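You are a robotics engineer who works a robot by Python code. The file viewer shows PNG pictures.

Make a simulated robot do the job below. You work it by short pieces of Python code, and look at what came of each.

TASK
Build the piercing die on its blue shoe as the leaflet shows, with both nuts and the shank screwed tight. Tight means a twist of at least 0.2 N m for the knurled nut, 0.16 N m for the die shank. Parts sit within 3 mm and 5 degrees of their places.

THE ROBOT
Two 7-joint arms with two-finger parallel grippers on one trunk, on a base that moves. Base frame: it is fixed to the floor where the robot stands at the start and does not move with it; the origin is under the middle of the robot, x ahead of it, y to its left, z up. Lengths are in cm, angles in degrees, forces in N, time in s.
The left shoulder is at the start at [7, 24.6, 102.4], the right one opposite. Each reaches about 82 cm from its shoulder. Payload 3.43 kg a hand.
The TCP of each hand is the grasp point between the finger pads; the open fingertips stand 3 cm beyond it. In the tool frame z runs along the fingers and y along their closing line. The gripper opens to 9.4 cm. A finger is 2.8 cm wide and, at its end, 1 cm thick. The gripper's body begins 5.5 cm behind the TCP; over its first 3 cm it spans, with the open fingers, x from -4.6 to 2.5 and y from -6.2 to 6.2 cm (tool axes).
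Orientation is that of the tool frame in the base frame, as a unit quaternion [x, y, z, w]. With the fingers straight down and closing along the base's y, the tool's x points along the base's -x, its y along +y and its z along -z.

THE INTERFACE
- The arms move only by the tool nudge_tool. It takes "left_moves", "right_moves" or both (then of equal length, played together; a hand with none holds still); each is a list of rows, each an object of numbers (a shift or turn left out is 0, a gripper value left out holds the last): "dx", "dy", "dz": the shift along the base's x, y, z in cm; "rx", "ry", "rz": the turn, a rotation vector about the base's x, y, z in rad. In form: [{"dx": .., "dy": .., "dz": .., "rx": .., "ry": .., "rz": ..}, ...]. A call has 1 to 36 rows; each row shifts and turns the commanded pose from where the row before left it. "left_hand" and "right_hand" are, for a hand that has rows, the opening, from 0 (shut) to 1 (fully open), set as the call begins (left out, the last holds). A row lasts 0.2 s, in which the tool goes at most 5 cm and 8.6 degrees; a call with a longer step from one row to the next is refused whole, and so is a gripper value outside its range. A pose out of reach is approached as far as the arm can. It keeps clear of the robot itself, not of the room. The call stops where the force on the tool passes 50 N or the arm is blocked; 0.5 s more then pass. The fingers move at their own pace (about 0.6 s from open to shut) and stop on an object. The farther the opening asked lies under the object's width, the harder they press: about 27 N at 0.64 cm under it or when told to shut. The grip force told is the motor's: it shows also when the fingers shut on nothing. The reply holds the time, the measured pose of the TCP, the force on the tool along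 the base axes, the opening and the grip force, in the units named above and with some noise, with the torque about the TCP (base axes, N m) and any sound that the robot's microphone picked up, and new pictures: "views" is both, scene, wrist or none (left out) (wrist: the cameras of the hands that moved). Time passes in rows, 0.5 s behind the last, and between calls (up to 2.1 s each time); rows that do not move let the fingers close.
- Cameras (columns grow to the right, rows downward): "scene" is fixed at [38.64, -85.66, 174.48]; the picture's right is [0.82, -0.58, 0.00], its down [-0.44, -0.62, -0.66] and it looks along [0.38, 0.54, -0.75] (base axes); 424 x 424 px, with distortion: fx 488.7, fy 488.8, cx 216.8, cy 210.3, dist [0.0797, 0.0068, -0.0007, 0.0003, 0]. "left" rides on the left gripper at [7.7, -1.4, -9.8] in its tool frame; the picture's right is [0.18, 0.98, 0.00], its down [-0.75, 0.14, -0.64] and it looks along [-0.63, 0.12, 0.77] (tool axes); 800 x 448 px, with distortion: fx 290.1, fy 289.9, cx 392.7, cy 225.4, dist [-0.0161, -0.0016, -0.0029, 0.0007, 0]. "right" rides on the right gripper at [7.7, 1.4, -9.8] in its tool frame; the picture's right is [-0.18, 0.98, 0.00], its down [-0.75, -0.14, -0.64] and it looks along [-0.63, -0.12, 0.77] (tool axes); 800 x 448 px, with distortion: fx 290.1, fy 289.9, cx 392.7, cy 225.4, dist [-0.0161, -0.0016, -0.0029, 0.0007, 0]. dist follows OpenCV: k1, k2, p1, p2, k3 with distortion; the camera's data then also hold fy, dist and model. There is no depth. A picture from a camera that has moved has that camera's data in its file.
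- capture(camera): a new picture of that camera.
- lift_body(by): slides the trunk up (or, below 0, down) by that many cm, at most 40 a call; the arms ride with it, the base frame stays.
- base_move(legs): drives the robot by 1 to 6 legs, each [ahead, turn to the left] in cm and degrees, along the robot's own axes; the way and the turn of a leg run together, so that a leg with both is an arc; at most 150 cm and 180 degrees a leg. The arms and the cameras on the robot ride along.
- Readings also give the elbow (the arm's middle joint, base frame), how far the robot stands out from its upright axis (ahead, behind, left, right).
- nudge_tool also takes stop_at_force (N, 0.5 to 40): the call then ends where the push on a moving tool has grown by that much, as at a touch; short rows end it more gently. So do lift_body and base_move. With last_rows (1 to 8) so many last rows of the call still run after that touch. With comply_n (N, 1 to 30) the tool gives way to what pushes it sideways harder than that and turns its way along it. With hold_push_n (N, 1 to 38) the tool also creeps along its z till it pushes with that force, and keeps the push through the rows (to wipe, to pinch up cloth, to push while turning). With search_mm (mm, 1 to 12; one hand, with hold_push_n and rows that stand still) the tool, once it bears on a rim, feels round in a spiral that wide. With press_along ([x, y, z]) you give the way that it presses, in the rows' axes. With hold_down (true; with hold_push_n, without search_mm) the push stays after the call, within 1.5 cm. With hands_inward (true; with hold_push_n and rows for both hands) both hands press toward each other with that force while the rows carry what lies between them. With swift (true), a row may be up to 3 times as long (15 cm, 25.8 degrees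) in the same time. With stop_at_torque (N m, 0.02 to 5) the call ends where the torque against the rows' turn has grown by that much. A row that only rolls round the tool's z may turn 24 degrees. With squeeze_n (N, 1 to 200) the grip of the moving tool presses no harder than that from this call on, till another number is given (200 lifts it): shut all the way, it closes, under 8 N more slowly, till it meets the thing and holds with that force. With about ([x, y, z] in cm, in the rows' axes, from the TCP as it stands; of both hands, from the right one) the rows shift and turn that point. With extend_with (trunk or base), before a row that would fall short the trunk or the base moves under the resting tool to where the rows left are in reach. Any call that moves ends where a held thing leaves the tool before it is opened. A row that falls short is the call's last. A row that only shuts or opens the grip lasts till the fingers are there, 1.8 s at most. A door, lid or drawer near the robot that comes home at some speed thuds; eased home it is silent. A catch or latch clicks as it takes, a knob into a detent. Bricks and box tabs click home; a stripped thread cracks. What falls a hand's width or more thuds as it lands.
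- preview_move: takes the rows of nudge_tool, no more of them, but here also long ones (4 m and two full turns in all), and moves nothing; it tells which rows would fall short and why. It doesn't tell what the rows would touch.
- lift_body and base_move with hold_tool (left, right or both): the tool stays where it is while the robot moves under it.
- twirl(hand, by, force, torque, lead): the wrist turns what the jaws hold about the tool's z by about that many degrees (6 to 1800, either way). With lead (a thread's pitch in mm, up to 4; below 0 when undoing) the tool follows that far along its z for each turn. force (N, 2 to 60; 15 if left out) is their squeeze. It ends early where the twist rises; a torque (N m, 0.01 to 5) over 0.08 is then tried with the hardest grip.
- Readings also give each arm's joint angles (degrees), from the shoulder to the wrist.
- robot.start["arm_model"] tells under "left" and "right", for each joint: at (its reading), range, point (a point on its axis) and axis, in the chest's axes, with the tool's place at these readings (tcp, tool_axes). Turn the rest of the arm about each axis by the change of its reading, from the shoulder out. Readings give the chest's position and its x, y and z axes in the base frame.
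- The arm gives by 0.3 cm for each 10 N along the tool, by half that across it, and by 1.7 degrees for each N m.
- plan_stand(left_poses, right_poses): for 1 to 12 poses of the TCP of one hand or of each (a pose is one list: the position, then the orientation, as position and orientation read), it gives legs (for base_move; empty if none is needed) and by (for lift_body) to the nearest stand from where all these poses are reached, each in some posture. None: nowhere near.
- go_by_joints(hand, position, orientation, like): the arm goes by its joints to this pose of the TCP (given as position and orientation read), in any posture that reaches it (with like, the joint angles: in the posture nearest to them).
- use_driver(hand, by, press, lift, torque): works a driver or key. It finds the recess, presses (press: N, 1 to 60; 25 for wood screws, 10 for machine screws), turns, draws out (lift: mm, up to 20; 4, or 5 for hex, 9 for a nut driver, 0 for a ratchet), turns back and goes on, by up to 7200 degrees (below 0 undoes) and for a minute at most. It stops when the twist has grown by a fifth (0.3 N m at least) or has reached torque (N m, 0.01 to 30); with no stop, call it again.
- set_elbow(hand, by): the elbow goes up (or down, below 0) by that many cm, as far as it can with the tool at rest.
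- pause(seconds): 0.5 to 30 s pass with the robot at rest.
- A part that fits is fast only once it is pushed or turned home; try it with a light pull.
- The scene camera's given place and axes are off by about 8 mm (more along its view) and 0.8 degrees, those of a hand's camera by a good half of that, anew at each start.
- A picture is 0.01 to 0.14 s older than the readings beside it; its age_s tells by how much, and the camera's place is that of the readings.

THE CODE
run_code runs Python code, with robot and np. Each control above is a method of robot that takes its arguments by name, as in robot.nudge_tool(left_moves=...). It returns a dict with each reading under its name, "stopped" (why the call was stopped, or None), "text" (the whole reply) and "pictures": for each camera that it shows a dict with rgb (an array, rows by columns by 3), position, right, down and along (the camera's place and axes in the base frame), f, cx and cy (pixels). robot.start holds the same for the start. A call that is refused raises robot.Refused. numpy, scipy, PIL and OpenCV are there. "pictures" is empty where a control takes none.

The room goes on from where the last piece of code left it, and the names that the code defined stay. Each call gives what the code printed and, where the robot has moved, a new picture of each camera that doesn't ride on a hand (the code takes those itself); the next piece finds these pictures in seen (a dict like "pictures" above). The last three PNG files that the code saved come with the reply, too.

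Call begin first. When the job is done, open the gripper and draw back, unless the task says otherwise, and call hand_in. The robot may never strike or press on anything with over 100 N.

Request:
begin()

```text
The code runs in /workdir/runs/start0.
time: 0.0
left_position: [50.6, -0.88, 120.0]
left_orientation: [0.0, 1.0, 0.0, 0.0]
left_contact_force: [0.6, -0.1, -0.2]
left_wrist_torque: [-0.02, 0.02, -0.02]
left_width: 9.42
left_finger_force: 0.0
left_joint angles: [139.5, -15.2, 46.8, 23.5, 45.1, -156.2, 102.4]
left_elbow: [26.34, 14.55, 121.62]
right_position: [33.36, -43.77, 115.96]
right_orientation: [-0.001, 1.0, 0.001, 0.0]
right_contact_force: [-0.7, -0.4, 0.3]
right_wrist_torque: [0.02, -0.02, -0.01]
right_width: 9.41
right_finger_force: 0.1
right_joint angles: [169.6, -19.9, -56.8, 96.7, 58.0, -115.5, -17.0]
right_elbow: [13.56, -16.99, 129.6]
trunk travel left (down, up): [-60.4, 23.6]
robot x, y, heading: [0.37, -0.3, 0.1]
stands out: [55.8, 27.2, 31.3, 50.0]
chest position: [0.1, 0.03, 102.38]
chest axes: [[1.0, 0.0, -0.0001], [0.0, 1.0, 0.0001], [0.0001, -0.0001, 1.0]]
at 0 s; pictures: scene
```

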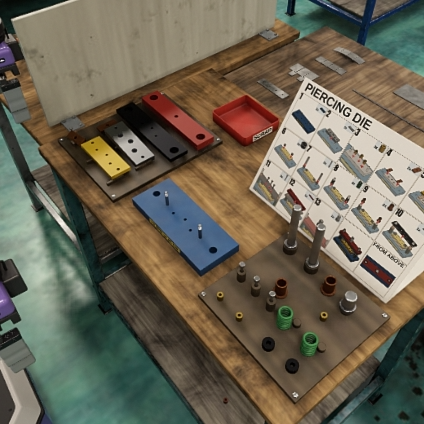

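```python
import numpy as np, cv2, json
from PIL import Image
print(robot.start.keys())
print(robot.start["arm_model"])
for c in ['scene','left','right']:
    r=robot.capture(camera=c)
    p=r['pictures'][c]
    print(c,{k:(v if k!='rgb' else v.shape) for k,v in p.items()})
    im=Image.fromarray(p['rgb'])
    if c=='scene': im=im.resize((1272,1272),Image.LANCZOS)
    im.save(f'{c}0.png')
print(r['text'])
```

```text
dict_keys(['stopped', 'text', 'time', 'left_position', 'left_orientation', 'left_contact_force', 'left_wrist_torque', 'left_width', 'left_finger_force', 'left_joint angles', 'left_elbow', 'right_position', 'right_orientation', 'right_contact_force', 'right_wrist_torque', 'right_width', 'right_finger_force', 'right_joint angles', 'right_elbow', 'trunk travel left (down, up)', 'robot x, y, heading', 'stands out', 'chest position', 'chest axes', 'pictures', 'arm_model'])
{'left': {'at': [139.47, -15.22, 46.76, 23.47, 45.06, -156.16, 102.42], 'range': [[-66.0, 170.0], [-23.0, 147.0], [-147.0, 147.0], [2.0, 144.0], [-164.0, 164.0], [-164.0, 164.0], [-172.0, 172.0]], 'point': [[6.99, 17.72, 0.01], [6.99, 24.64, 0.0], [12.43, 22.36, 6.38], [26.32, 14.96, 19.49], [33.83, 10.99, 26.65], [50.5, -0.85, 36.6], [50.51, -0.86, 31.1]], 'axis': [[0.0, -1.0, 0.0001], [-0.7601, 0.0001, 0.6498], [-0.627, 0.2624, -0.7335], [0.6706, 0.661, -0.3367], [-0.733, 0.5207, -0.4377], [-0.8467, 0.1872, 0.498], [-0.0024, 0.0004, 1.0]], 'slides': [False, False, False, False, False, False, False], 'tcp': [50.54, -0.86, 17.6], 'tool_axes': [[-1.0, 0.001, -0.0024], [0.001, 1.0, -0.0004], [0.0024, -0.0004, -1.0]]}, 'right': {'at': [169.6, -19.92, -56.79, 96.7, 58.01, -115.49, -17.0], 'range': [[-66.0, 170.0], [-23.0, 147.0], [-147.0, 147.0], [2.0, 144.0], [-164.0, 164.0], [-164.0, 164.0], [-172.0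, 172.0]], 'point': [[6.99, -17.69, 0.01], [6.99, -24.62, 0.01], [8.46, -21.65, 8.04], [13.65, -17.08, 27.32], [20.42, -25.13, 30.89], [33.3, -43.8, 32.54], [33.3, -43.8, 27.04]], 'axis': [[0.0, -1.0, 0.0001], [0.9836, 0.0, -0.1804], [0.1696, 0.3409, 0.9247], [0.7892, 0.5149, -0.3346], [0.5664, -0.8209, 0.0725], [-0.2531, -0.8281, -0.5002], [0.0001, 0.0, -1.0]], 'slides': [False, False, False, False, False, False, False], 'tcp': [33.3, -43.8, 13.54], 'tool_axes': [[-1.0, 0.0, -0.0001], [0.0, 1.0, 0.0], [0.0001, 0.0, -1.0]]}}
scene {'position': array([ 38.64, -85.66, 174.48]), 'right': array([ 0.8168, -0.577 ,  0.    ]), 'down': array([-0.4356, -0.6166, -0.6558]), 'along': array([ 0.3784,  0.5356, -0.7549]), 'f': 488.7, 'cx': 216.8, 'cy': 210.3, 'fy': 488.8, 'dist': array([ 0.0797,  0.0068, -0.0007,  0.0003,  0.    ]), 'model': 'radial', 'age_s': 0.02, 'rgb': (424, 424, 3)}
left {'position': array([ 42.86,  -2.39, 129.82]), 'right': array([-0.1835,  0.983 , -0.0023]), 'down': array([0.7523, 0.142 , 0.6433]), 'along': array([ 0.6327,  0.1163, -0.7655]), 'f': 290.1, 'cx': 392.7, 'cy': 225.4, 'fy': 289.9, 'dist': array([-0.0161, -0.0016, -0.0029,  0.0007,  0.    ]), 'model': 'radial', 'age_s': 0.023, 'rgb': (448, 800, 3)}
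right {'position': array([ 25.67, -42.35, 125.73]), 'right': array([0.1843, 0.9829, 0.0019]), 'down': array([ 0.7537, -0.1424,  0.6417]), 'along': array([ 0.631 , -0.1169, -0.767 ]), 'f': 290.1, 'cx': 392.7, 'cy': 225.4, 'fy': 289.9, 'dist': array([-0.0161, -0.0016, -0.0029,  0.0007,  0.    ]), 'model': 'radial', 'age_s': 0.015, 'rgb': (448, 800, 3)}
taken
at 0 s; pictures: scene0.png, left0.png, right0.png
```

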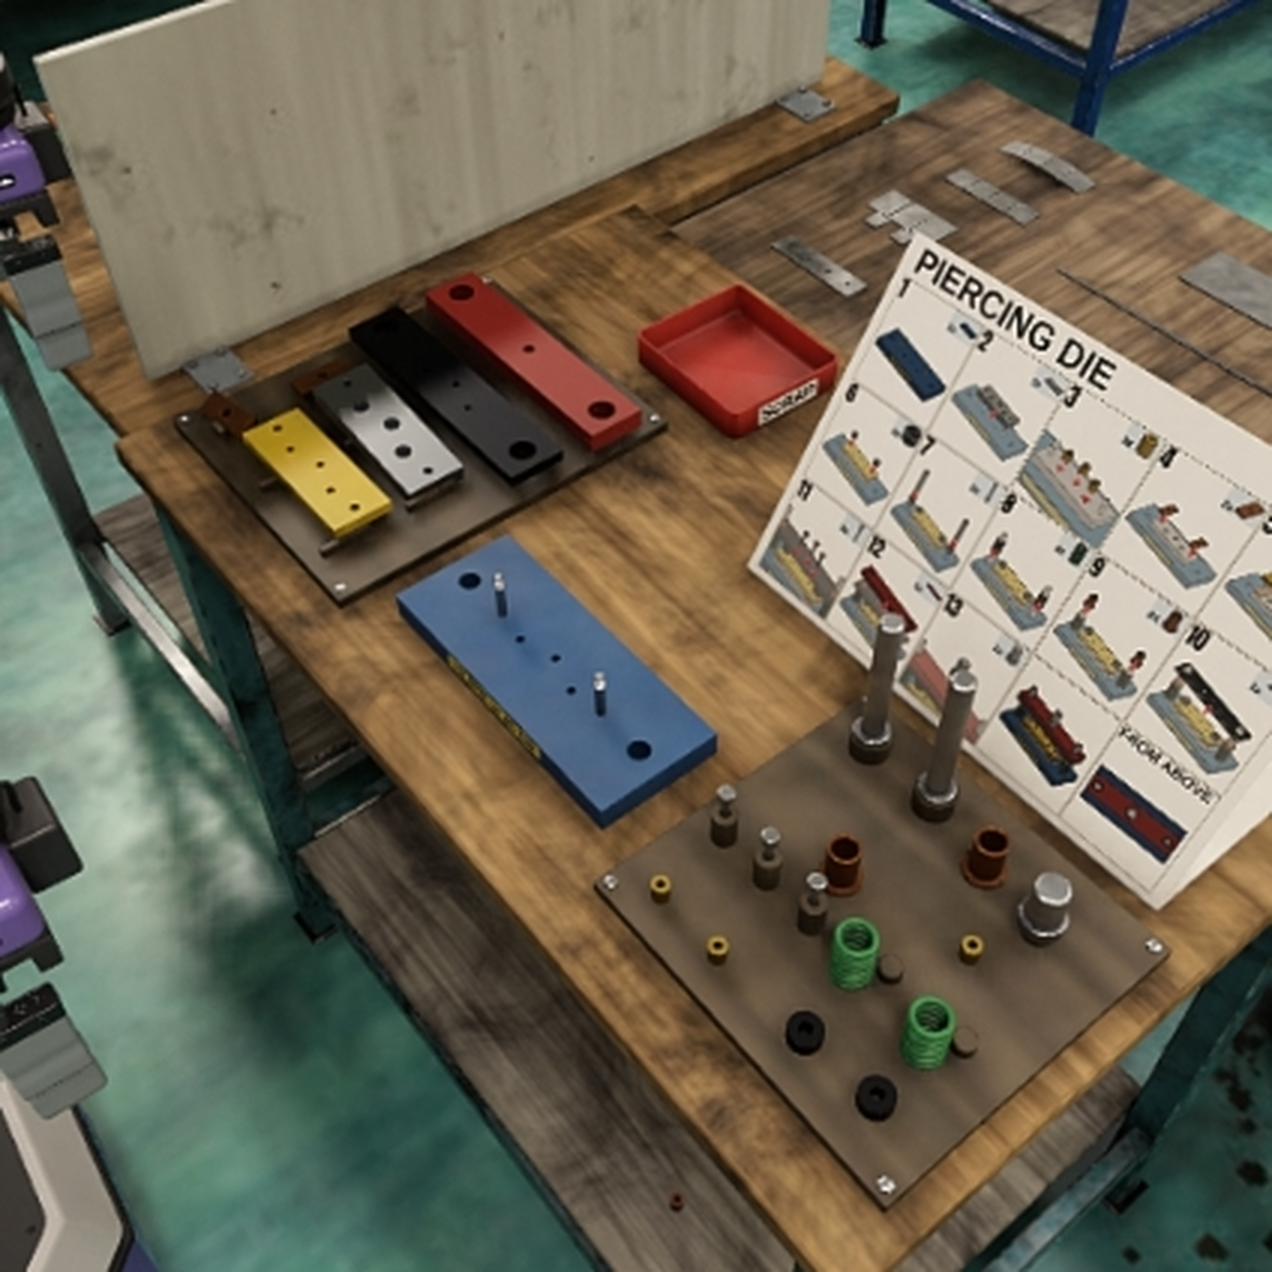

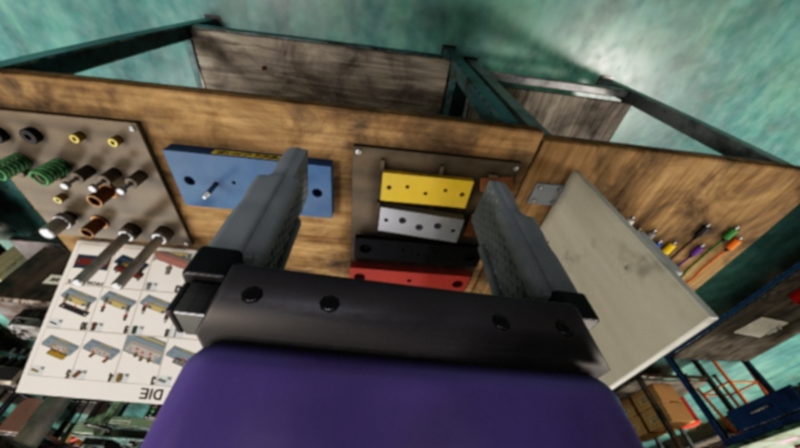

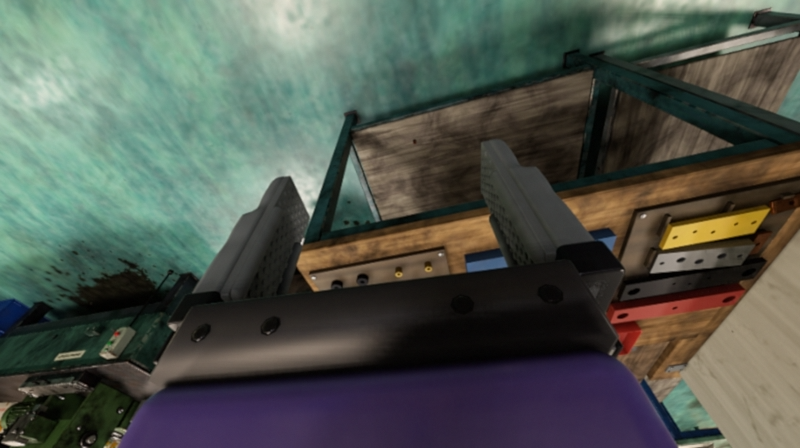

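```python
lib = r'''
import numpy as np, cv2, json, pickle, time
from PIL import Image, ImageDraw
from scipy.spatial.transform import Rotation as Rot
np.set_printoptions(precision=3,suppress=True,linewidth=150)
def Kof(p): return np.array([[p['f'],0,p['cx']],[0,p.get('fy',p['f']),p['cy']],[0,0,1.]])
def Rof(p):
    M=np.array([p['right'],p['down'],p['along']],float).T
    u,s,vt=np.linalg.svd(M); return u@vt
def ray(p,u,v):
    n=cv2.undistortPoints(np.array([[[u,v]]],float),Kof(p),np.array(p['dist'],float))[0,0]
    d=Rof(p)@np.array([n[0],n[1],1.]); return np.array(p['position'],float),d/np.linalg.norm(d)
def onz(p,u,v,z):
    o,d=ray(p,u,v); return o+d*(z-o[2])/d[2]
def proj(p,X):
    X=np.atleast_2d(np.array(X,float))
    Y=(X-np.array(p['position']))@Rof(p)
    uv,_=cv2.projectPoints(Y,np.zeros(3),np.zeros(3),Kof(p),np.array(p['dist'],float))
    return uv[:,0]
def tri(obs):
    A=np.zeros((3,3));b=np.zeros(3);rs=[]
    for p,u,v in obs:
        o,d=ray(p,u,v);M=np.eye(3)-np.outer(d,d);A+=M;b+=M@o;rs.append((o,M))
    X=np.linalg.solve(A,b)
    return X,[round(float(np.linalg.norm(M@(X-o))),3) for o,M in rs]
'''
open('lib1.py','w').write(lib); exec(lib)
P={}
for c in ['scene','left','right']:
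    P[c]=robot.capture(camera=c)['pictures'][c]
S=P['scene'];L=P['left']
s=lambda u,v:(S,(u+.5)/3-.5,(v+.5)/3-.5)
for n,a,b in [('holeL',(469,580),(317,192)),('holeR',(638,749),(189,181)),('trayscrew',(339,587),(358,152)),('trayscrew2',(184,420),(516,169)),('ptray',(610,882),(131,128))]:
    print(n,tri([s(*a),(L,*b)]))
z=92
for n,a in dict(leafBL=(750,570),leafBR=(1158,905),tabcorner=(867,1270),tabL=(120,440),scrap=(735,370),pt1=(885,1185),pt2=(1153,945),red=(528,348)).items():
    for z in (88,92): print(n,onz(*s(*a),z))
```

```text
holeL (array([ 73.495, -10.407,  86.82 ]), [0.157, 0.157])
holeR (array([ 75.085, -32.345,  86.933]), [0.01, 0.01])
trayscrew (array([64.878, -4.141, 85.94 ]), [0.054, 0.054])
trayscrew2 (array([63.229, 22.877, 85.431]), [0.031, 0.031])
ptray (array([ 67.437, -39.877,  85.703]), [0.014, 0.014])
leafBL [ 92.348 -23.487  88.   ]
leafBL [ 89.863 -26.363  92.   ]
leafBR [ 95.624 -63.427  88.   ]
leafBR [ 92.989 -64.455  92.   ]
tabcorner [ 64.516 -69.965  88.   ]
tabcorner [ 63.319 -70.691  92.   ]
tabL [56.969 20.421 88.   ]
tabL [56.121 15.514 92.   ]
scrap [106.715  -2.646  88.   ]
scrap [103.567  -6.486  92.   ]
pt1 [ 68.462 -67.037  88.   ]
pt1 [ 67.083 -67.899  92.   ]
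pt2 [ 93.088 -65.266  88.   ]
pt2 [ 90.569 -66.209  92.   ]
red [92.842 11.066 88.   ]
red [90.335  6.592 92.   ]
at 0 s; pictures: none, as the robot has not moved
```

```python
q=[0,1,0,0]
print(robot.plan_stand(right_poses=[[74,-21,88]+q,[74,-21,110]+q,[88,-60,88]+q,[70,-45,88]+q,[88,-42,110]+q],left_poses=[[74,-21,88]+q,[74,-21,110]+q,[92,10,88]+q,[70,10,88]+q,[92,10,105]+q]))
print(robot.start['text'])
print([m for m in dir(robot) if not m.startswith('_')])
```

```text
{'stopped': None, 'text': 'legs: [[0.0, -36.9], [37.5, 0.0], [0.0, 36.9]]\nby: 10.0', 'legs': [[0.0, -36.9], [37.5, 0.0], [0.0, 36.9]], 'by': 10.0, 'pictures': {}}
time: 0.0
left_position: [50.6, -0.88, 120.0]
left_orientation: [0.0, 1.0, 0.0, 0.0]
left_contact_force: [0.6, -0.1, -0.2]
left_wrist_torque: [-0.02, 0.02, -0.02]
left_width: 9.42
left_finger_force: 0.0
left_joint angles: [139.5, -15.2, 46.8, 23.5, 45.1, -156.2, 102.4]
left_elbow: [26.34, 14.55, 121.62]
right_position: [33.36, -43.77, 115.96]
right_orientation: [-0.001, 1.0, 0.001, 0.0]
right_contact_force: [-0.7, -0.4, 0.3]
right_wrist_torque: [0.02, -0.02, -0.01]
right_width: 9.41
right_finger_force: 0.1
right_joint angles: [169.6, -19.9, -56.8, 96.7, 58.0, -115.5, -17.0]
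right_elbow: [13.56, -16.99, 129.6]
trunk travel left (down, up): [-60.4, 23.6]
robot x, y, heading: [0.37, -0.3, 0.1]
stands out: [55.8, 27.2, 31.3, 50.0]
chest position: [0.1, 0.03, 102.38]
chest axes: [[1.0, 0.0, -0.0001], [0.0, 1.0, 0.0001], [0.0001, -0.0001, 1.0]]
['Refused', 'start']
at 0 s; pictures: scene
```

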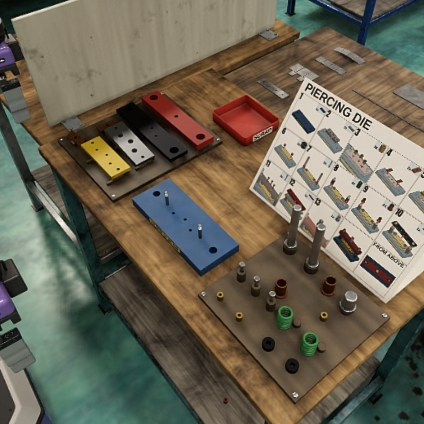

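```python
r=robot.lift_body(by=12)
a=np.degrees(np.arctan2(-22,26.5)); d=np.hypot(22,26.5)
r=robot.base_move(legs=[[0,float(a)],[float(d),0],[0,float(-a+4)]])
print(r['text'])
```

```text
time: 8.3
left_position: [76.91, -19.9, 131.86]
left_orientation: [-0.031, 1.0, 0.0, 0.002]
left_contact_force: [-0.6, 0.0, 0.8]
left_wrist_torque: [0.02, -0.01, -0.02]
left_width: 9.42
left_finger_force: 0.1
left_joint angles: [139.4, -15.1, 47.2, 23.5, 44.6, -156.1, 102.4]
left_elbow: [51.52, -5.46, 133.93]
right_position: [62.42, -63.7, 127.81]
right_orientation: [-0.032, 0.999, 0.0, 0.0]
right_contact_force: [0.4, 0.3, -0.2]
right_wrist_torque: [0.0, 0.03, -0.01]
right_width: 9.41
right_finger_force: 0.1
right_joint angles: [169.7, -19.8, -56.7, 96.7, 57.9, -115.5, -16.9]
right_elbow: [41.16, -38.54, 141.53]
trunk travel left (down, up): [-72.4, 11.6]
robot x, y, heading: [26.8, -22.03, 3.7]
stands out: [55.8, 27.2, 31.2, 50.1]
chest position: [26.47, -22.2, 114.28]
chest axes: [[0.9979, 0.0646, 0.0], [-0.0646, 0.9979, 0.0007], [0.0001, -0.0007, 1.0]]
at 8 s; pictures: scene
```

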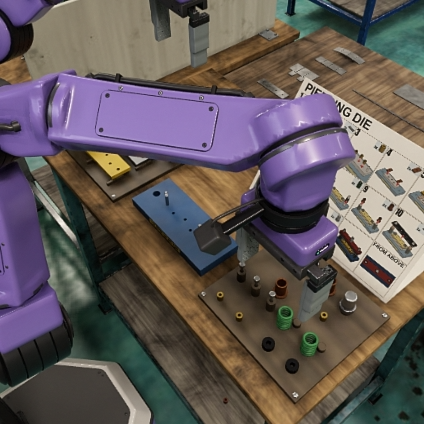

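```python
lib = r'''
R0=np.diag([-1.,1,-1])
ST={}
def upd(r):
    for k,v in r.items():
        if k not in('pictures',): ST[k]=v
    return r
def Rd(yaw=0,pitch=0,roll=0):
    return Rot.from_euler('z',yaw,degrees=True).as_matrix()@Rot.from_euler('y',-pitch,degrees=True).as_matrix()@Rot.from_euler('x',roll,degrees=True).as_matrix()@R0
def pos(h): return np.array(ST[h+'_position'],float)
def ori(h): return Rot.from_quat(ST[h+'_orientation']).as_matrix()
def ypr(R):
    e=Rot.from_matrix(R@R0.T).as_euler('ZYX',degrees=True); return np.array([e[0],-e[1],e[2]])
def mkrows(dp,dr=(0,0,0),step=4.,astep=7.5,n=None):
    dp=np.array(dp,float);dr=np.array(dr,float)
    if n is None: n=max(1,int(np.ceil(np.linalg.norm(dp)/step-1e-9)),int(np.ceil(np.degrees(np.linalg.norm(dr))/astep-1e-9)))
    return [dict(dx=float(dp[0]/n),dy=float(dp[1]/n),dz=float(dp[2]/n),rx=float(dr[0]/n),ry=float(dr[1]/n),rz=float(dr[2]/n)) for i in range(n)]
def brief(h,r=None):
    print(h,'p',pos(h),'ypr',ypr(ori(h)).round(2),'F',ST[h+'_contact_force'],'T',ST[h+'_wrist_torque'],'w',ST[h+'_width'],'g',ST[h+'_finger_force'],'stop',ST.get('stopped'), ('sound: '+str(r.get('sound'))) if r and r.get('sound') else '')
def nud(h,rows,grip=None,**kw):
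    a={h+'_moves':rows}
    if grip is not None: a[h+'_hand']=float(grip)
    a.update(kw)
    return upd(robot.nudge_tool(**a))
def rel(h,dp=(0,0,0),dr=(0,0,0),grip=None,step=4.,astep=7.5,n=None,still=0,v=True,**kw):
    rows=mkrows(dp,dr,step,astep,n)+[{'dx':0}]*still
    while rows:
        r=nud(h,rows[:36],grip,**kw); rows=rows[36:]
        if r['stopped']: break
    if v: brief(h,r)
    return r
def goto(h,p=None,R=None,grip=None,step=4.,astep=7.5,v=True,**kw):
    dp=np.zeros(3) if p is None else np.array(p,float)-pos(h)
    dr=np.zeros(3) if R is None else Rot.from_matrix(R@ori(h).T).as_rotvec()
    return rel(h,dp,dr,grip,step,astep,v=v,**kw)
def prev(h,p=None,R=None):
    dp=np.zeros(3) if p is None else np.array(p,float)-pos(h)
    dr=np.zeros(3) if R is None else Rot.from_matrix(R@ori(h).T).as_rotvec()
    print(robot.preview_move(**{h+'_moves':mkrows(dp,dr)[:36]})['text'])
PICS=[]
def cap(c):
    r=robot.capture(camera=c); p=dict(r['pictures'][c]); p['cam']=c
    if c!='scene': p['tcp']=pos(c);p['R']=ori(c);p['w']=ST[c+'_width']
    p['id']=len(PICS); PICS.append(p); return p
def show(p,name,box=None,scale=2,rot=False,marks=None,grid=0,gamma=1):
    im=p['rgb'] if isinstance(p,dict) else p
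    if gamma!=1: im=(255*(im/255.)**gamma).astype(np.uint8)
    H,W=im.shape[:2]
    if box is None: box=(0,0,W,H)
    x0,y0,x1,y1=[int(round(b)) for b in box]
    I=Image.fromarray(im).crop((x0,y0,x1,y1)).resize((int((x1-x0)*scale),int((y1-y0)*scale)),Image.BICUBIC)
    d=ImageDraw.Draw(I)
    if marks is not None:
        for u,v in marks:
            a=(u-x0+.5)*scale-.5;b=(v-y0+.5)*scale-.5
            d.line([a-4,b,a+4,b],fill=(255,0,255));d.line([a,b-4,a,b+4],fill=(255,0,255))
    if grid:
        for u in range((x0//grid+1)*grid,x1,grid):
            a=(u-x0+.5)*scale-.5; d.line([a,0,a,6],fill=(0,255,255)); d.text((a+2,6),str(u),fill=(0,255,255))
        for v in range((y0//grid+1)*grid,y1,grid):
            b=(v-y0+.5)*scale-.5; d.line([0,b,6,b],fill=(0,255,255)); d.text((8,b-5),str(v),fill=(0,255,255))
    if rot: I=I.rotate(180)
    if name: I.save(name+'.png')
    return I
'''
open('lib2.py','w').write(lib); exec(lib)
upd(r)
prev('right',[80,-44,112],Rd(4,50))
prev('left',[68,5,112],Rd(4,0))
```

```text
right hand would fall short: row 1, 2, 3, 4, 5, 6, 7, 8 (row 1: the arm would meet the robot's body; short by 3.7 cm and 6.0 degrees; another posture of the arm reaches the last pose; with extend_with the robot looks for a place from which the rows are in reach)
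every row is in reach
at 8 s; pictures: scene
```

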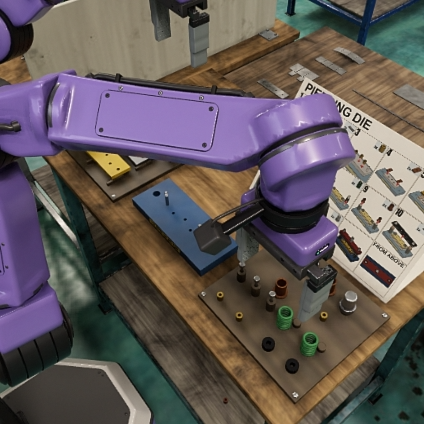

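```python
lib = r'''
from scipy.optimize import least_squares
AM=robot.start['arm_model']
def fk(h,q,chest=None):
    m=AM[h];R=np.eye(3);t=np.zeros(3);pts=[]
    for i in range(7):
        a=np.array(m['axis'][i],float);a/=np.linalg.norm(a);p=np.array(m['point'][i],float)
        pts.append(R@p+t)
        Ri=Rot.from_rotvec(a*np.radians(q[i]-m['at'][i])).as_matrix()
        t=R@(p-Ri@p)+t;R=R@Ri
    P=R@np.array(m['tcp'])+t;Rt=R@np.array(m['tool_axes']).T
    C=np.array(ST['chest axes']).T;c=np.array(ST['chest position']) if chest is None else np.array(chest)
    return C@P+c,C@Rt,np.array([C@x+c for x in pts])
def ik(h,p,R,q0,w=0.01,chest=None):
    rg=np.array(AM[h]['range']);q0=np.clip(np.array(q0,float),rg[:,0]+1,rg[:,1]-1)
    def f(q):
        P,Rt,_=fk(h,q,chest);return np.r_[P-p,30*Rot.from_matrix(Rt@R.T).as_rotvec(),w*(q-q0)*.1]
    s=least_squares(f,q0,bounds=(rg[:,0],rg[:,1]))
    return s.x,np.linalg.norm(s.fun[:6])
'''
open('lib3.py','w').write(lib); exec(lib)
for h in('left','right'):
    P_,R_,pts=fk(h,ST[h+'_joint angles']);print(P_,pos(h));print(pts)
rng=np.random.default_rng(0)
for h,p in(('right',[74,-21,95]),('right',[78,-55,90]),('left',[74,-21,95]),('left',[80,10,90])):
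    rg=np.array(AM[h]['range']);out=[]
    for i in range(25):
        q,e=ik(h,np.array(p),Rd(4),rng.uniform(rg[:,0],rg[:,1])*.7)
        if e<.1: out.append((np.min(np.minimum(q-rg[:,0],rg[:,1]-q)),q,fk(h,q)[2][3]))
    print(h,p)
    for o in sorted(out,key=lambda o:-o[0])[:10]: print('  ',round(o[0]),o[1].round(0),o[2].round(0))
```

```text
[ 76.98  -19.786 131.888] [ 76.91 -19.9  131.86]
[[ 32.301  -4.066 114.302]
 [ 31.854   2.84  114.297]
 [ 37.44    0.93  120.673]
 [ 51.789  -5.541 133.78 ]
 [ 59.548  -9.012 140.934]
 [ 76.933 -19.772 150.888]
 [ 76.945 -19.784 145.388]]
[ 62.504 -63.791 127.777] [ 62.42 -63.7  127.81]
[[ 34.588 -39.401 114.278]
 [ 35.036 -46.317 114.273]
 [ 36.3   -43.282 122.313]
 [ 41.16  -38.44  141.614]
 [ 48.441 -46.039 145.167]
 [ 62.517 -63.828 146.777]
 [ 62.513 -63.817 141.277]]
right [74, -21, 95]
   46 [  91.   23.   89.   96.  -55. -108.  107.] [ 63. -53. 115.]
   44 [104.  21.  74.  96. -50. -93.  99.] [ 63. -52. 120.]
   40 [114.  17.  63.  96. -44. -83.  92.] [ 62. -51. 125.]
   39 [116.  16.  61.  96. -43. -81.  91.] [ 62. -50. 125.]
   37 [ 112.   18.   65.   96.   85.   85. -135.] [ 62. -51. 124.]
   37 [ 111.   18.   66.   96.   84.   86. -135.] [ 62. -51. 123.]
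   35 [ 104.   21.   74.   96.   74.   94. -137.] [ 63. -52. 120.]
   34 [  99.   22.   79.   96.   68.   99. -138.] [ 63. -53. 118.]
   31 [127.   8.  48.  96. -31. -68.  80.] [ 59. -47. 130.]
   27 [  86.   22.   94.   96.   49.  114. -145.] [ 63. -53. 112.]
right [78, -55, 90]
   42 [ 89.  70.  83. 102. -62. -99.  62.] [ 49. -72. 114.]
   42 [ 92.  70.  80. 102. -61. -98.  61.] [ 49. -72. 114.]
   31 [139.   8. -13. 102.  15. -43.  -7.] [ 56. -50. 134.]
   31 [139.   9. -12. 102.  14. -43.  -6.] [ 56. -50. 134.]
   29 [141.  33.   4. 102. -28. -51.  27.] [ 54. -61. 131.]
   29 [141.  22.  -4. 102. -11. -45.  13.] [ 55. -56. 133.]
   29 [141.  23.  -3. 102. -13. -46.  14.] [ 55. -56. 133.]
   29 [141.  27.   0. 102. -21. -48.  21.] [ 54. -58. 132.]
   22 [137.  -1. -19. 102.  34. -45. -20.] [ 57. -45. 133.]
   22 [136.  -1. -19. 102.  34. -45. -20.] [ 57. -45. 133.]
left [74, -21, 95]
   38 [  87.   15.   93.   90.  -56. -113.  112.] [ 60.  10. 113.]
   38 [  92.   15.   87.   90.  -54. -106.  108.] [ 60.  10. 115.]
   35 [ 108.   12.   70.   90.   82.   89. -134.] [ 59.   8. 122.]
   35 [ 108.   12.   69.   90.   83.   88. -134.] [ 59.   8. 122.]
   35 [ 109.   12.   68.   90.   84.   87. -134.] [ 59.   8. 123.]
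   34 [ 110.   11.   67.   90.   86.   86. -133.] [ 59.   8. 123.]
   34 [  94.   15.   85.   90.   62.  104. -138.] [ 60.   9. 116.]
   31 [ 117.    8.   59.   90.   98.   78. -134.] [ 58.   6. 126.]
   25 [126.   2.  49.  90. -28. -69.  81.] [ 57.   3. 130.]
   21 [130.  -2.  44.  90. -21. -65.  76.] [ 56.   1. 131.]
left [80, 10, 90]
   56 [ 97.  51.  72.  88. -57. -93.  64.] [ 51.  25. 116.]
   46 [124.  35.  30.  88. -37. -67.  46.] [ 53.  20. 126.]
   40 [130.  20.  12.  88. -17. -55.  30.] [ 54.  14. 130.]
   39 [131.  16.   8.  88. -10. -53.  25.] [ 54.  12. 131.]
   30 [132.   7.  -0.  88.   7. -51.  13.] [ 55.   8. 131.]
   16 [130.  -7. -13.  88.  34. -52.  -4.] [ 56.   2. 131.]
   14 [130.  -9. -15.  88.  39. -53.  -6.] [ 56.   1. 130.]
   9 [128. -14. -20.  88.  48. -56. -11.] [ 56.  -2. 130.]
   3 [ 115.   44.   46.   88.   88.   78. -169.] [ 52.  23. 122.]
   3 [ 121.   38.   35.   88.  100.   70. -169.] [ 52.  21. 125.]
at 8 s; pictures: none, as the robot has not moved
```

```python
def gj(h,p,R,like):
    q,e=ik(h,np.array(p,float),R,like); print('ik',q.round(0),round(e,3))
    r=upd(robot.go_by_joints(hand=h,position=[float(x) for x in p],orientation=[float(x) for x in Rot.from_matrix(R).as_quat()],like=[float(x) for x in q])); brief(h,r); print(ST[h+'_joint angles'],ST[h+'_elbow']); return r
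gj('left',[74,8,112],Rd(4,0),[115,35,45,95,-40,-75,55])
gj('right',[82,-44,112],Rd(4,45),[100,45,60,95,-40,-70,55])
pl=cap('left');pr=cap('right')
show(pl,'a',rot=True,scale=1.6);show(pr,'b',rot=True,scale=2)
```

```text
ik [ 149.   45.   41.   98.  -21. -103.   67.] 0.0
left p [ 74.08   7.92 112.07] ypr [4.01 0.   0.11] F [-0.7, -0.1, 0.0] T [0.01, 0.0, 0.01] w 9.42 g 0.1 stop None 
[150.7, 42.8, 37.7, 97.5, -19.5, -101.0, 64.1] [43.56, 22.0, 132.81]
ik [124.  68.  72. 122. -85. -82.  82.] 0.0
right p [ 82.13 -43.87 111.96] ypr [ 4.19 44.81 -0.24] F [0.0, -1.1, -0.1] T [0.01, -0.01, -0.01] w 9.41 g 0.2 stop None 
[127.5, 67.5, 69.0, 122.5, -85.2, -81.0, 81.9] [47.87, -71.06, 121.76]
at 15 s; pictures: scene, a.png, b.png
```

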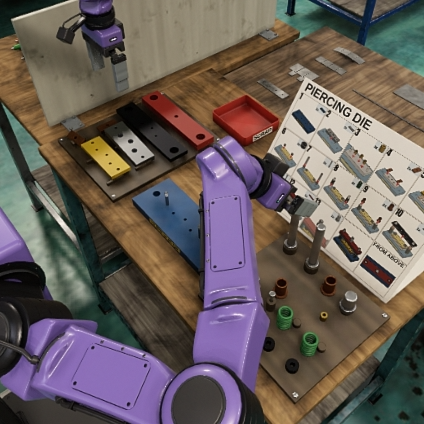

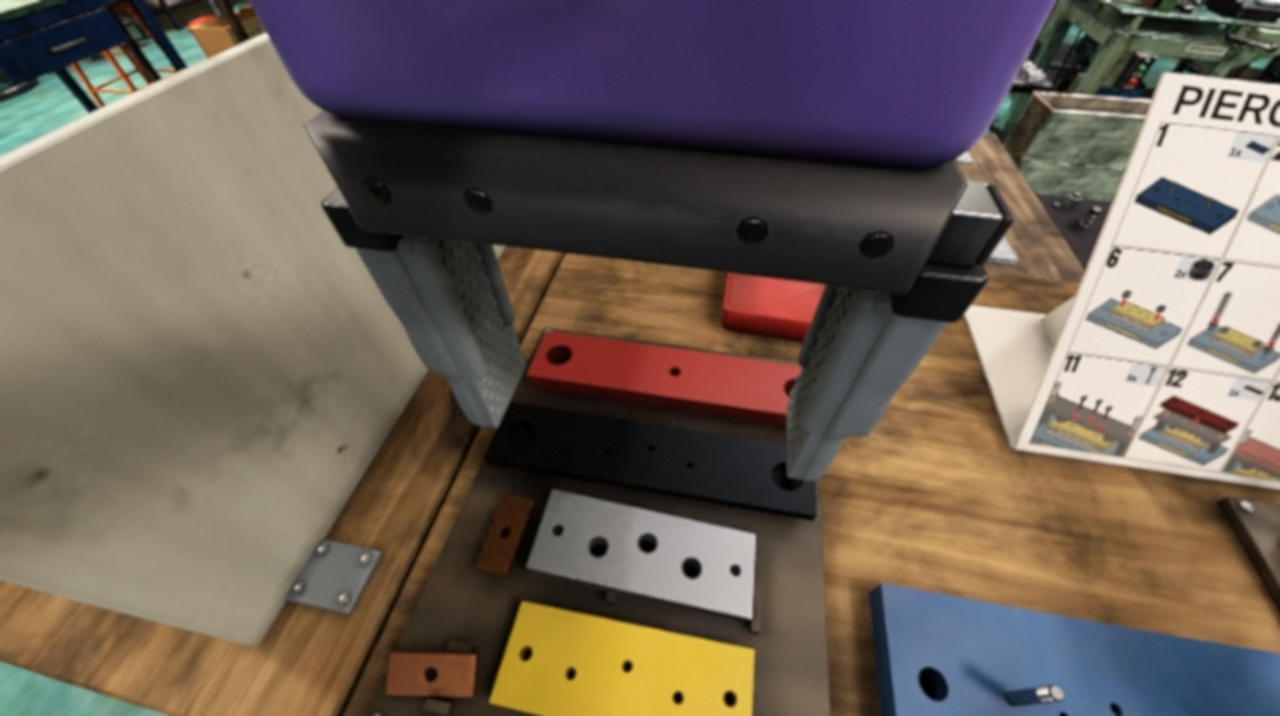

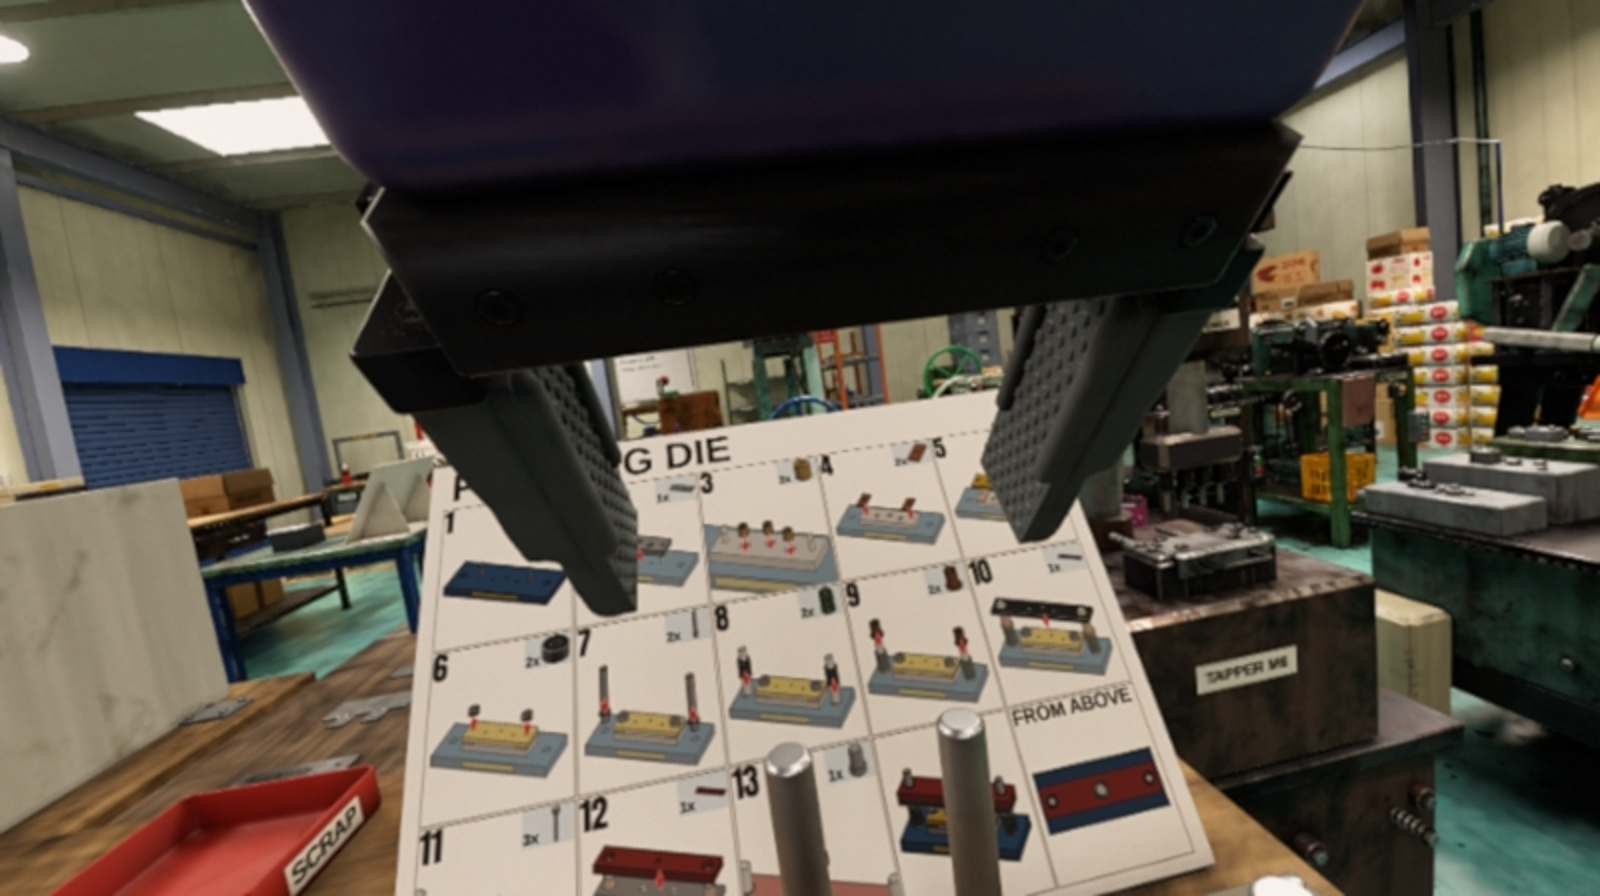

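```python
def un(p,u,v,scale,box=None):
    x0,y0,x1,y1=box or (0,0,800,448)
    return (p,x1-(u+.5)/scale-.5,y1-(v+.5)/scale-.5)
TL=tri([s(917,233),un(pl,1167,73,1.6)]);BL=tri([s(749,570),un(pl,1018,447,1.6)]);BR=tri([s(1158,907),un(pr,1215,863,2)])
print(TL,BL,BR)
print(tri([s(890,625),un(pr,790,760,2)]),tri([s(963,681),un(pr,961,723,2)]))
```

```text
(array([109.361, -19.798, 110.681]), [0.126, 0.126]) (array([ 94.396, -20.999,  84.615]), [0.013, 0.013]) (array([ 96.649, -63.074,  85.843]), [0.24, 0.24])
(array([ 89.08 , -41.956, 100.456]), [0.086, 0.086]) (array([ 89.63 , -48.356, 100.498]), [0.131, 0.131])
at 15 s; pictures: none, as the robot has not moved
```

```python
O=np.array([109.4,-19.8,110.7]);ex=np.array([2.3,-42.0,0]);ex/=np.linalg.norm(ex);ey=np.array([94.4,-21.0,85.0])-O;Hh=np.linalg.norm(ey);ey-=ex*(ey@ex);ey/=np.linalg.norm(ey)
def rect(p,O,ex,ey,a0,a1,b0,b1,s):
    A,B=np.meshgrid(np.arange(a0,a1,1/s),np.arange(b0,b1,1/s))
    X=O+A[...,None]*ex+B[...,None]*ey
    Y=(X-np.array(p['position']))@Rof(p)
    x=Y[...,0]/Y[...,2];y=Y[...,1]/Y[...,2];k1,k2,p1,p2,k3=p['dist'];r2=x*x+y*y;c=1+k1*r2+k2*r2*r2
    u=(x*c+2*p1*x*y+p2*(r2+2*x*x))*p['f']+p['cx'];v=(y*c+p1*(r2+2*y*y)+2*p2*x*y)*p['fy']+p['cy']
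    return cv2.remap(p['rgb'],u.astype(np.float32),v.astype(np.float32),cv2.INTER_CUBIC)
prev('right',[100,-28,108],Rd(3,35))
goto('right',[92,-36,112],Rd(3,35))
LP=[]
for y in(-27,-35,-43,-51,-58):
    goto('right',[100+0.053*(-y-21),y,108.5],Rd(3,35),still=1)
    LP.append(cap('right'))
show(LP[0],'a',rot=True,scale=2);show(LP[2],'b',rot=True,scale=2);show(LP[4],'c',rot=True,scale=2)
```

```text
every row is in reach
right p [ 91.66 -36.18 111.83] ypr [ 2.92 34.95  0.28] F [0.2, 0.4, 0.8] T [-0.01, 0.02, 0.0] w 9.41 g 0.0 stop None 
right p [100.5  -26.98 108.81] ypr [ 3.   35.28  0.01] F [0.8, 0.4, -0.5] T [-0.03, 0.01, -0.01] w 9.41 g 0.1 stop None 
right p [100.76 -34.98 108.37] ypr [ 3.26 34.8  -0.06] F [0.4, 0.7, -0.1] T [-0.01, -0.02, 0.05] w 9.41 g 0.1 stop None 
right p [101.1  -42.94 108.52] ypr [ 2.68 34.8  -0.12] F [0.6, -0.2, 0.3] T [-0.02, 0.02, -0.02] w 9.41 g 0.1 stop None 
right p [101.67 -50.96 108.45] ypr [ 3.18 35.42 -0.17] F [0.1, -0.2, 0.4] T [0.0, -0.02, 0.01] w 9.41 g 0.0 stop None 
right p [101.98 -57.94 108.36] ypr [ 3.   34.92  0.38] F [0.3, -1.3, 0.5] T [-0.02, 0.0, 0.02] w 9.41 g 0.1 stop None
at 23 s; pictures: scene, a.png, b.png, c.png
```

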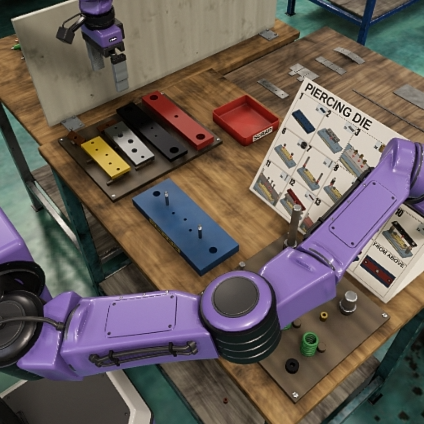

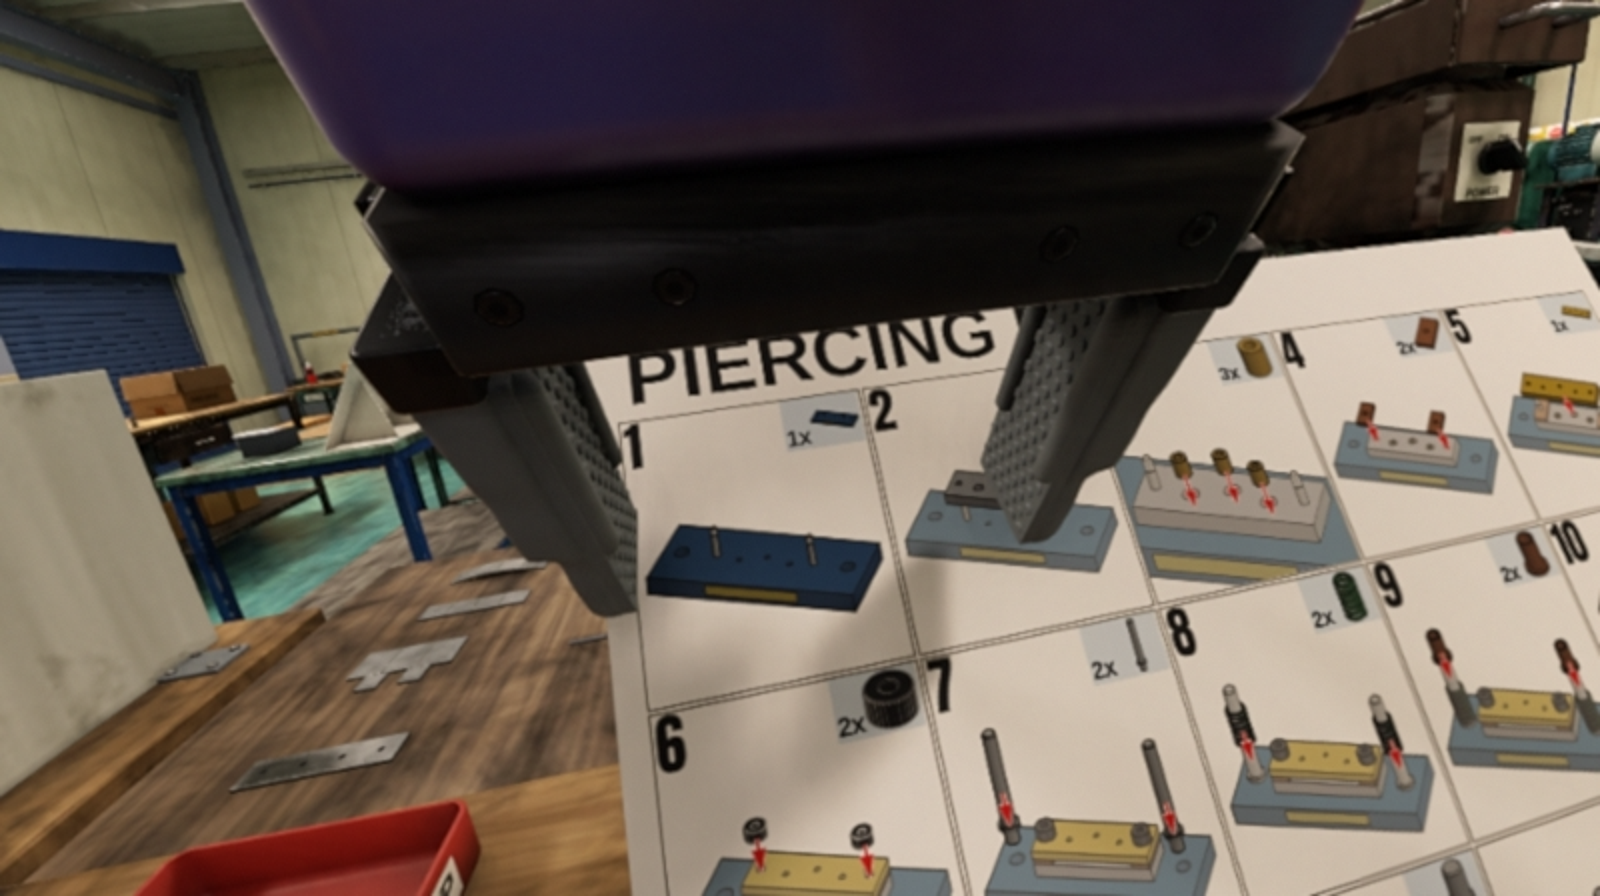

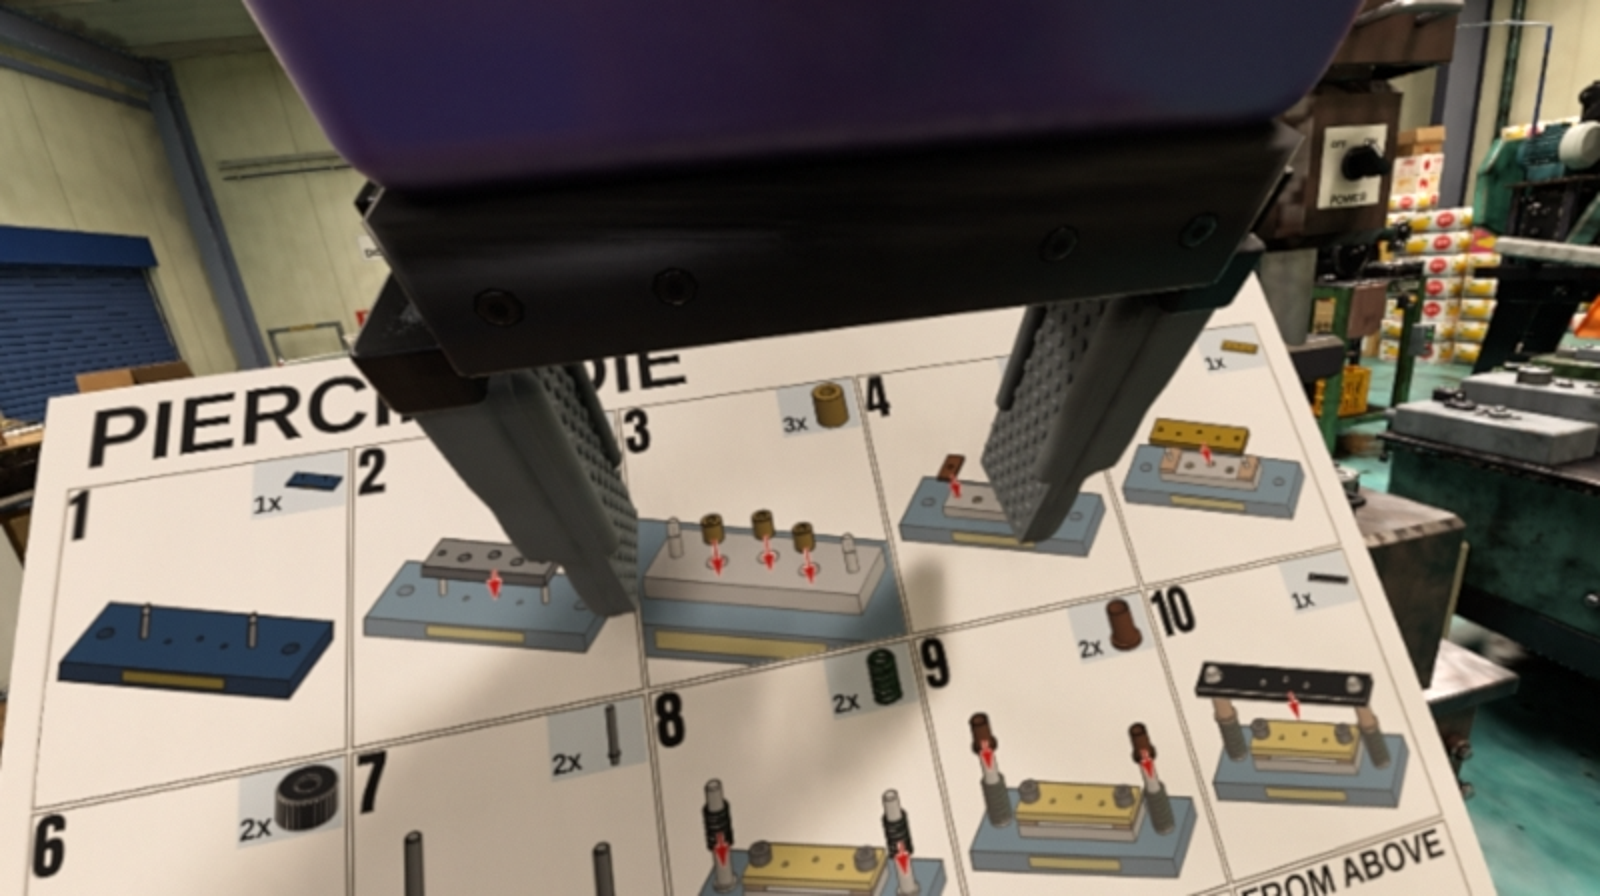

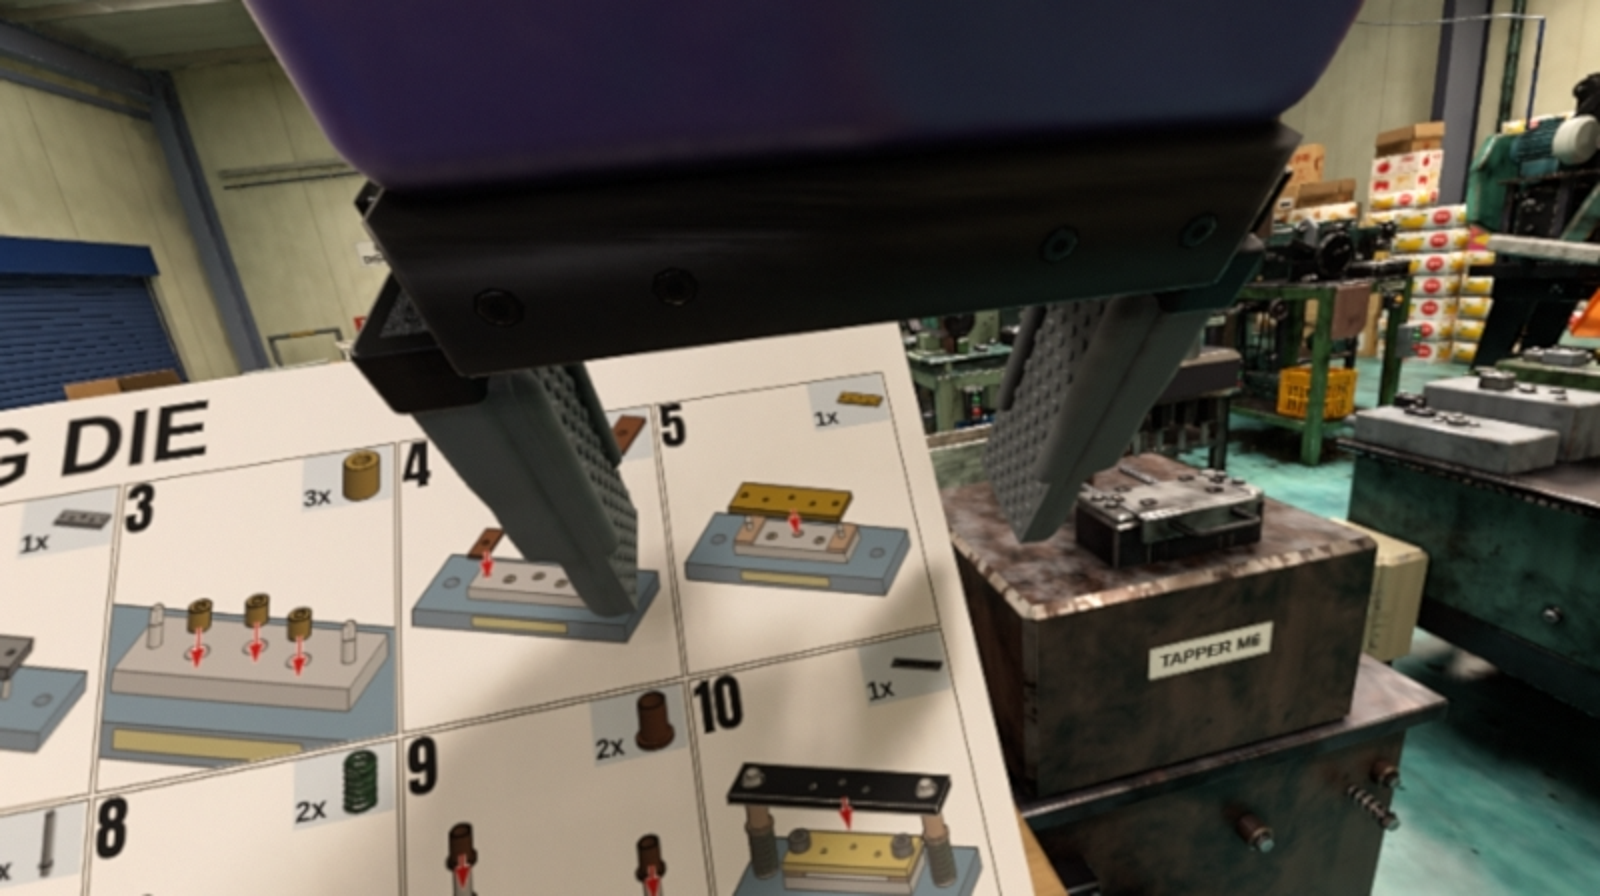

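```python
LP2=[]
goto('right',[98,-58,107.5],Rd(3,12))
for y in(-57,-49,-41,-33,-26):
    goto('right',[97.3+0.053*(-y-21),y,106],Rd(3,10),still=1)
    LP2.append(cap('right'))
goto('right',[88,-30,112],Rd(3,5))
show(LP2[0],'a',rot=True,scale=2.5,box=(150,0,800,300));show(LP2[2],'b',rot=True,scale=2.5,box=(100,0,750,300));show(LP2[4],'c',rot=True,scale=2.5,box=(0,0,650,300))
```

```text
right p [ 97.96 -58.08 107.82] ypr [ 2.9  12.06 -0.19] F [0.2, -0.3, 1.0] T [-0.01, 0.0, -0.01] w 9.41 g 0.2 stop None 
right p [ 99.13 -56.92 105.85] ypr [ 2.89  9.98 -0.14] F [-0.8, 0.0, 0.5] T [0.0, 0.0, 0.0] w 9.41 g 0.1 stop None 
right p [ 98.79 -49.3  106.09] ypr [ 2.77 10.1  -0.13] F [0.9, 0.0, 0.8] T [-0.01, 0.0, -0.01] w 9.41 g 0.0 stop None 
right p [ 98.47 -40.74 105.76] ypr [3.2  9.65 0.19] F [-0.6, 0.3, 0.8] T [-0.01, 0.0, 0.01] w 9.41 g 0.1 stop None 
right p [ 98.01 -33.24 106.21] ypr [ 3.22  9.87 -0.05] F [-0.4, -0.2, -0.6] T [-0.05, -0.02, 0.0] w 9.41 g 0.1 stop None 
right p [ 97.59 -27.93 105.92] ypr [ 2.63 10.33  0.22] F [1.0, 0.0, 0.0] T [0.01, 0.0, 0.0] w 9.41 g 0.0 stop None 
right p [ 88.03 -30.04 112.09] ypr [ 2.99  5.04 -0.13] F [-0.2, -0.1, 0.5] T [-0.01, -0.01, -0.02] w 9.41 g 0.2 stop None
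at 32 s; pictures: scene, a.png, b.png, c.png
```

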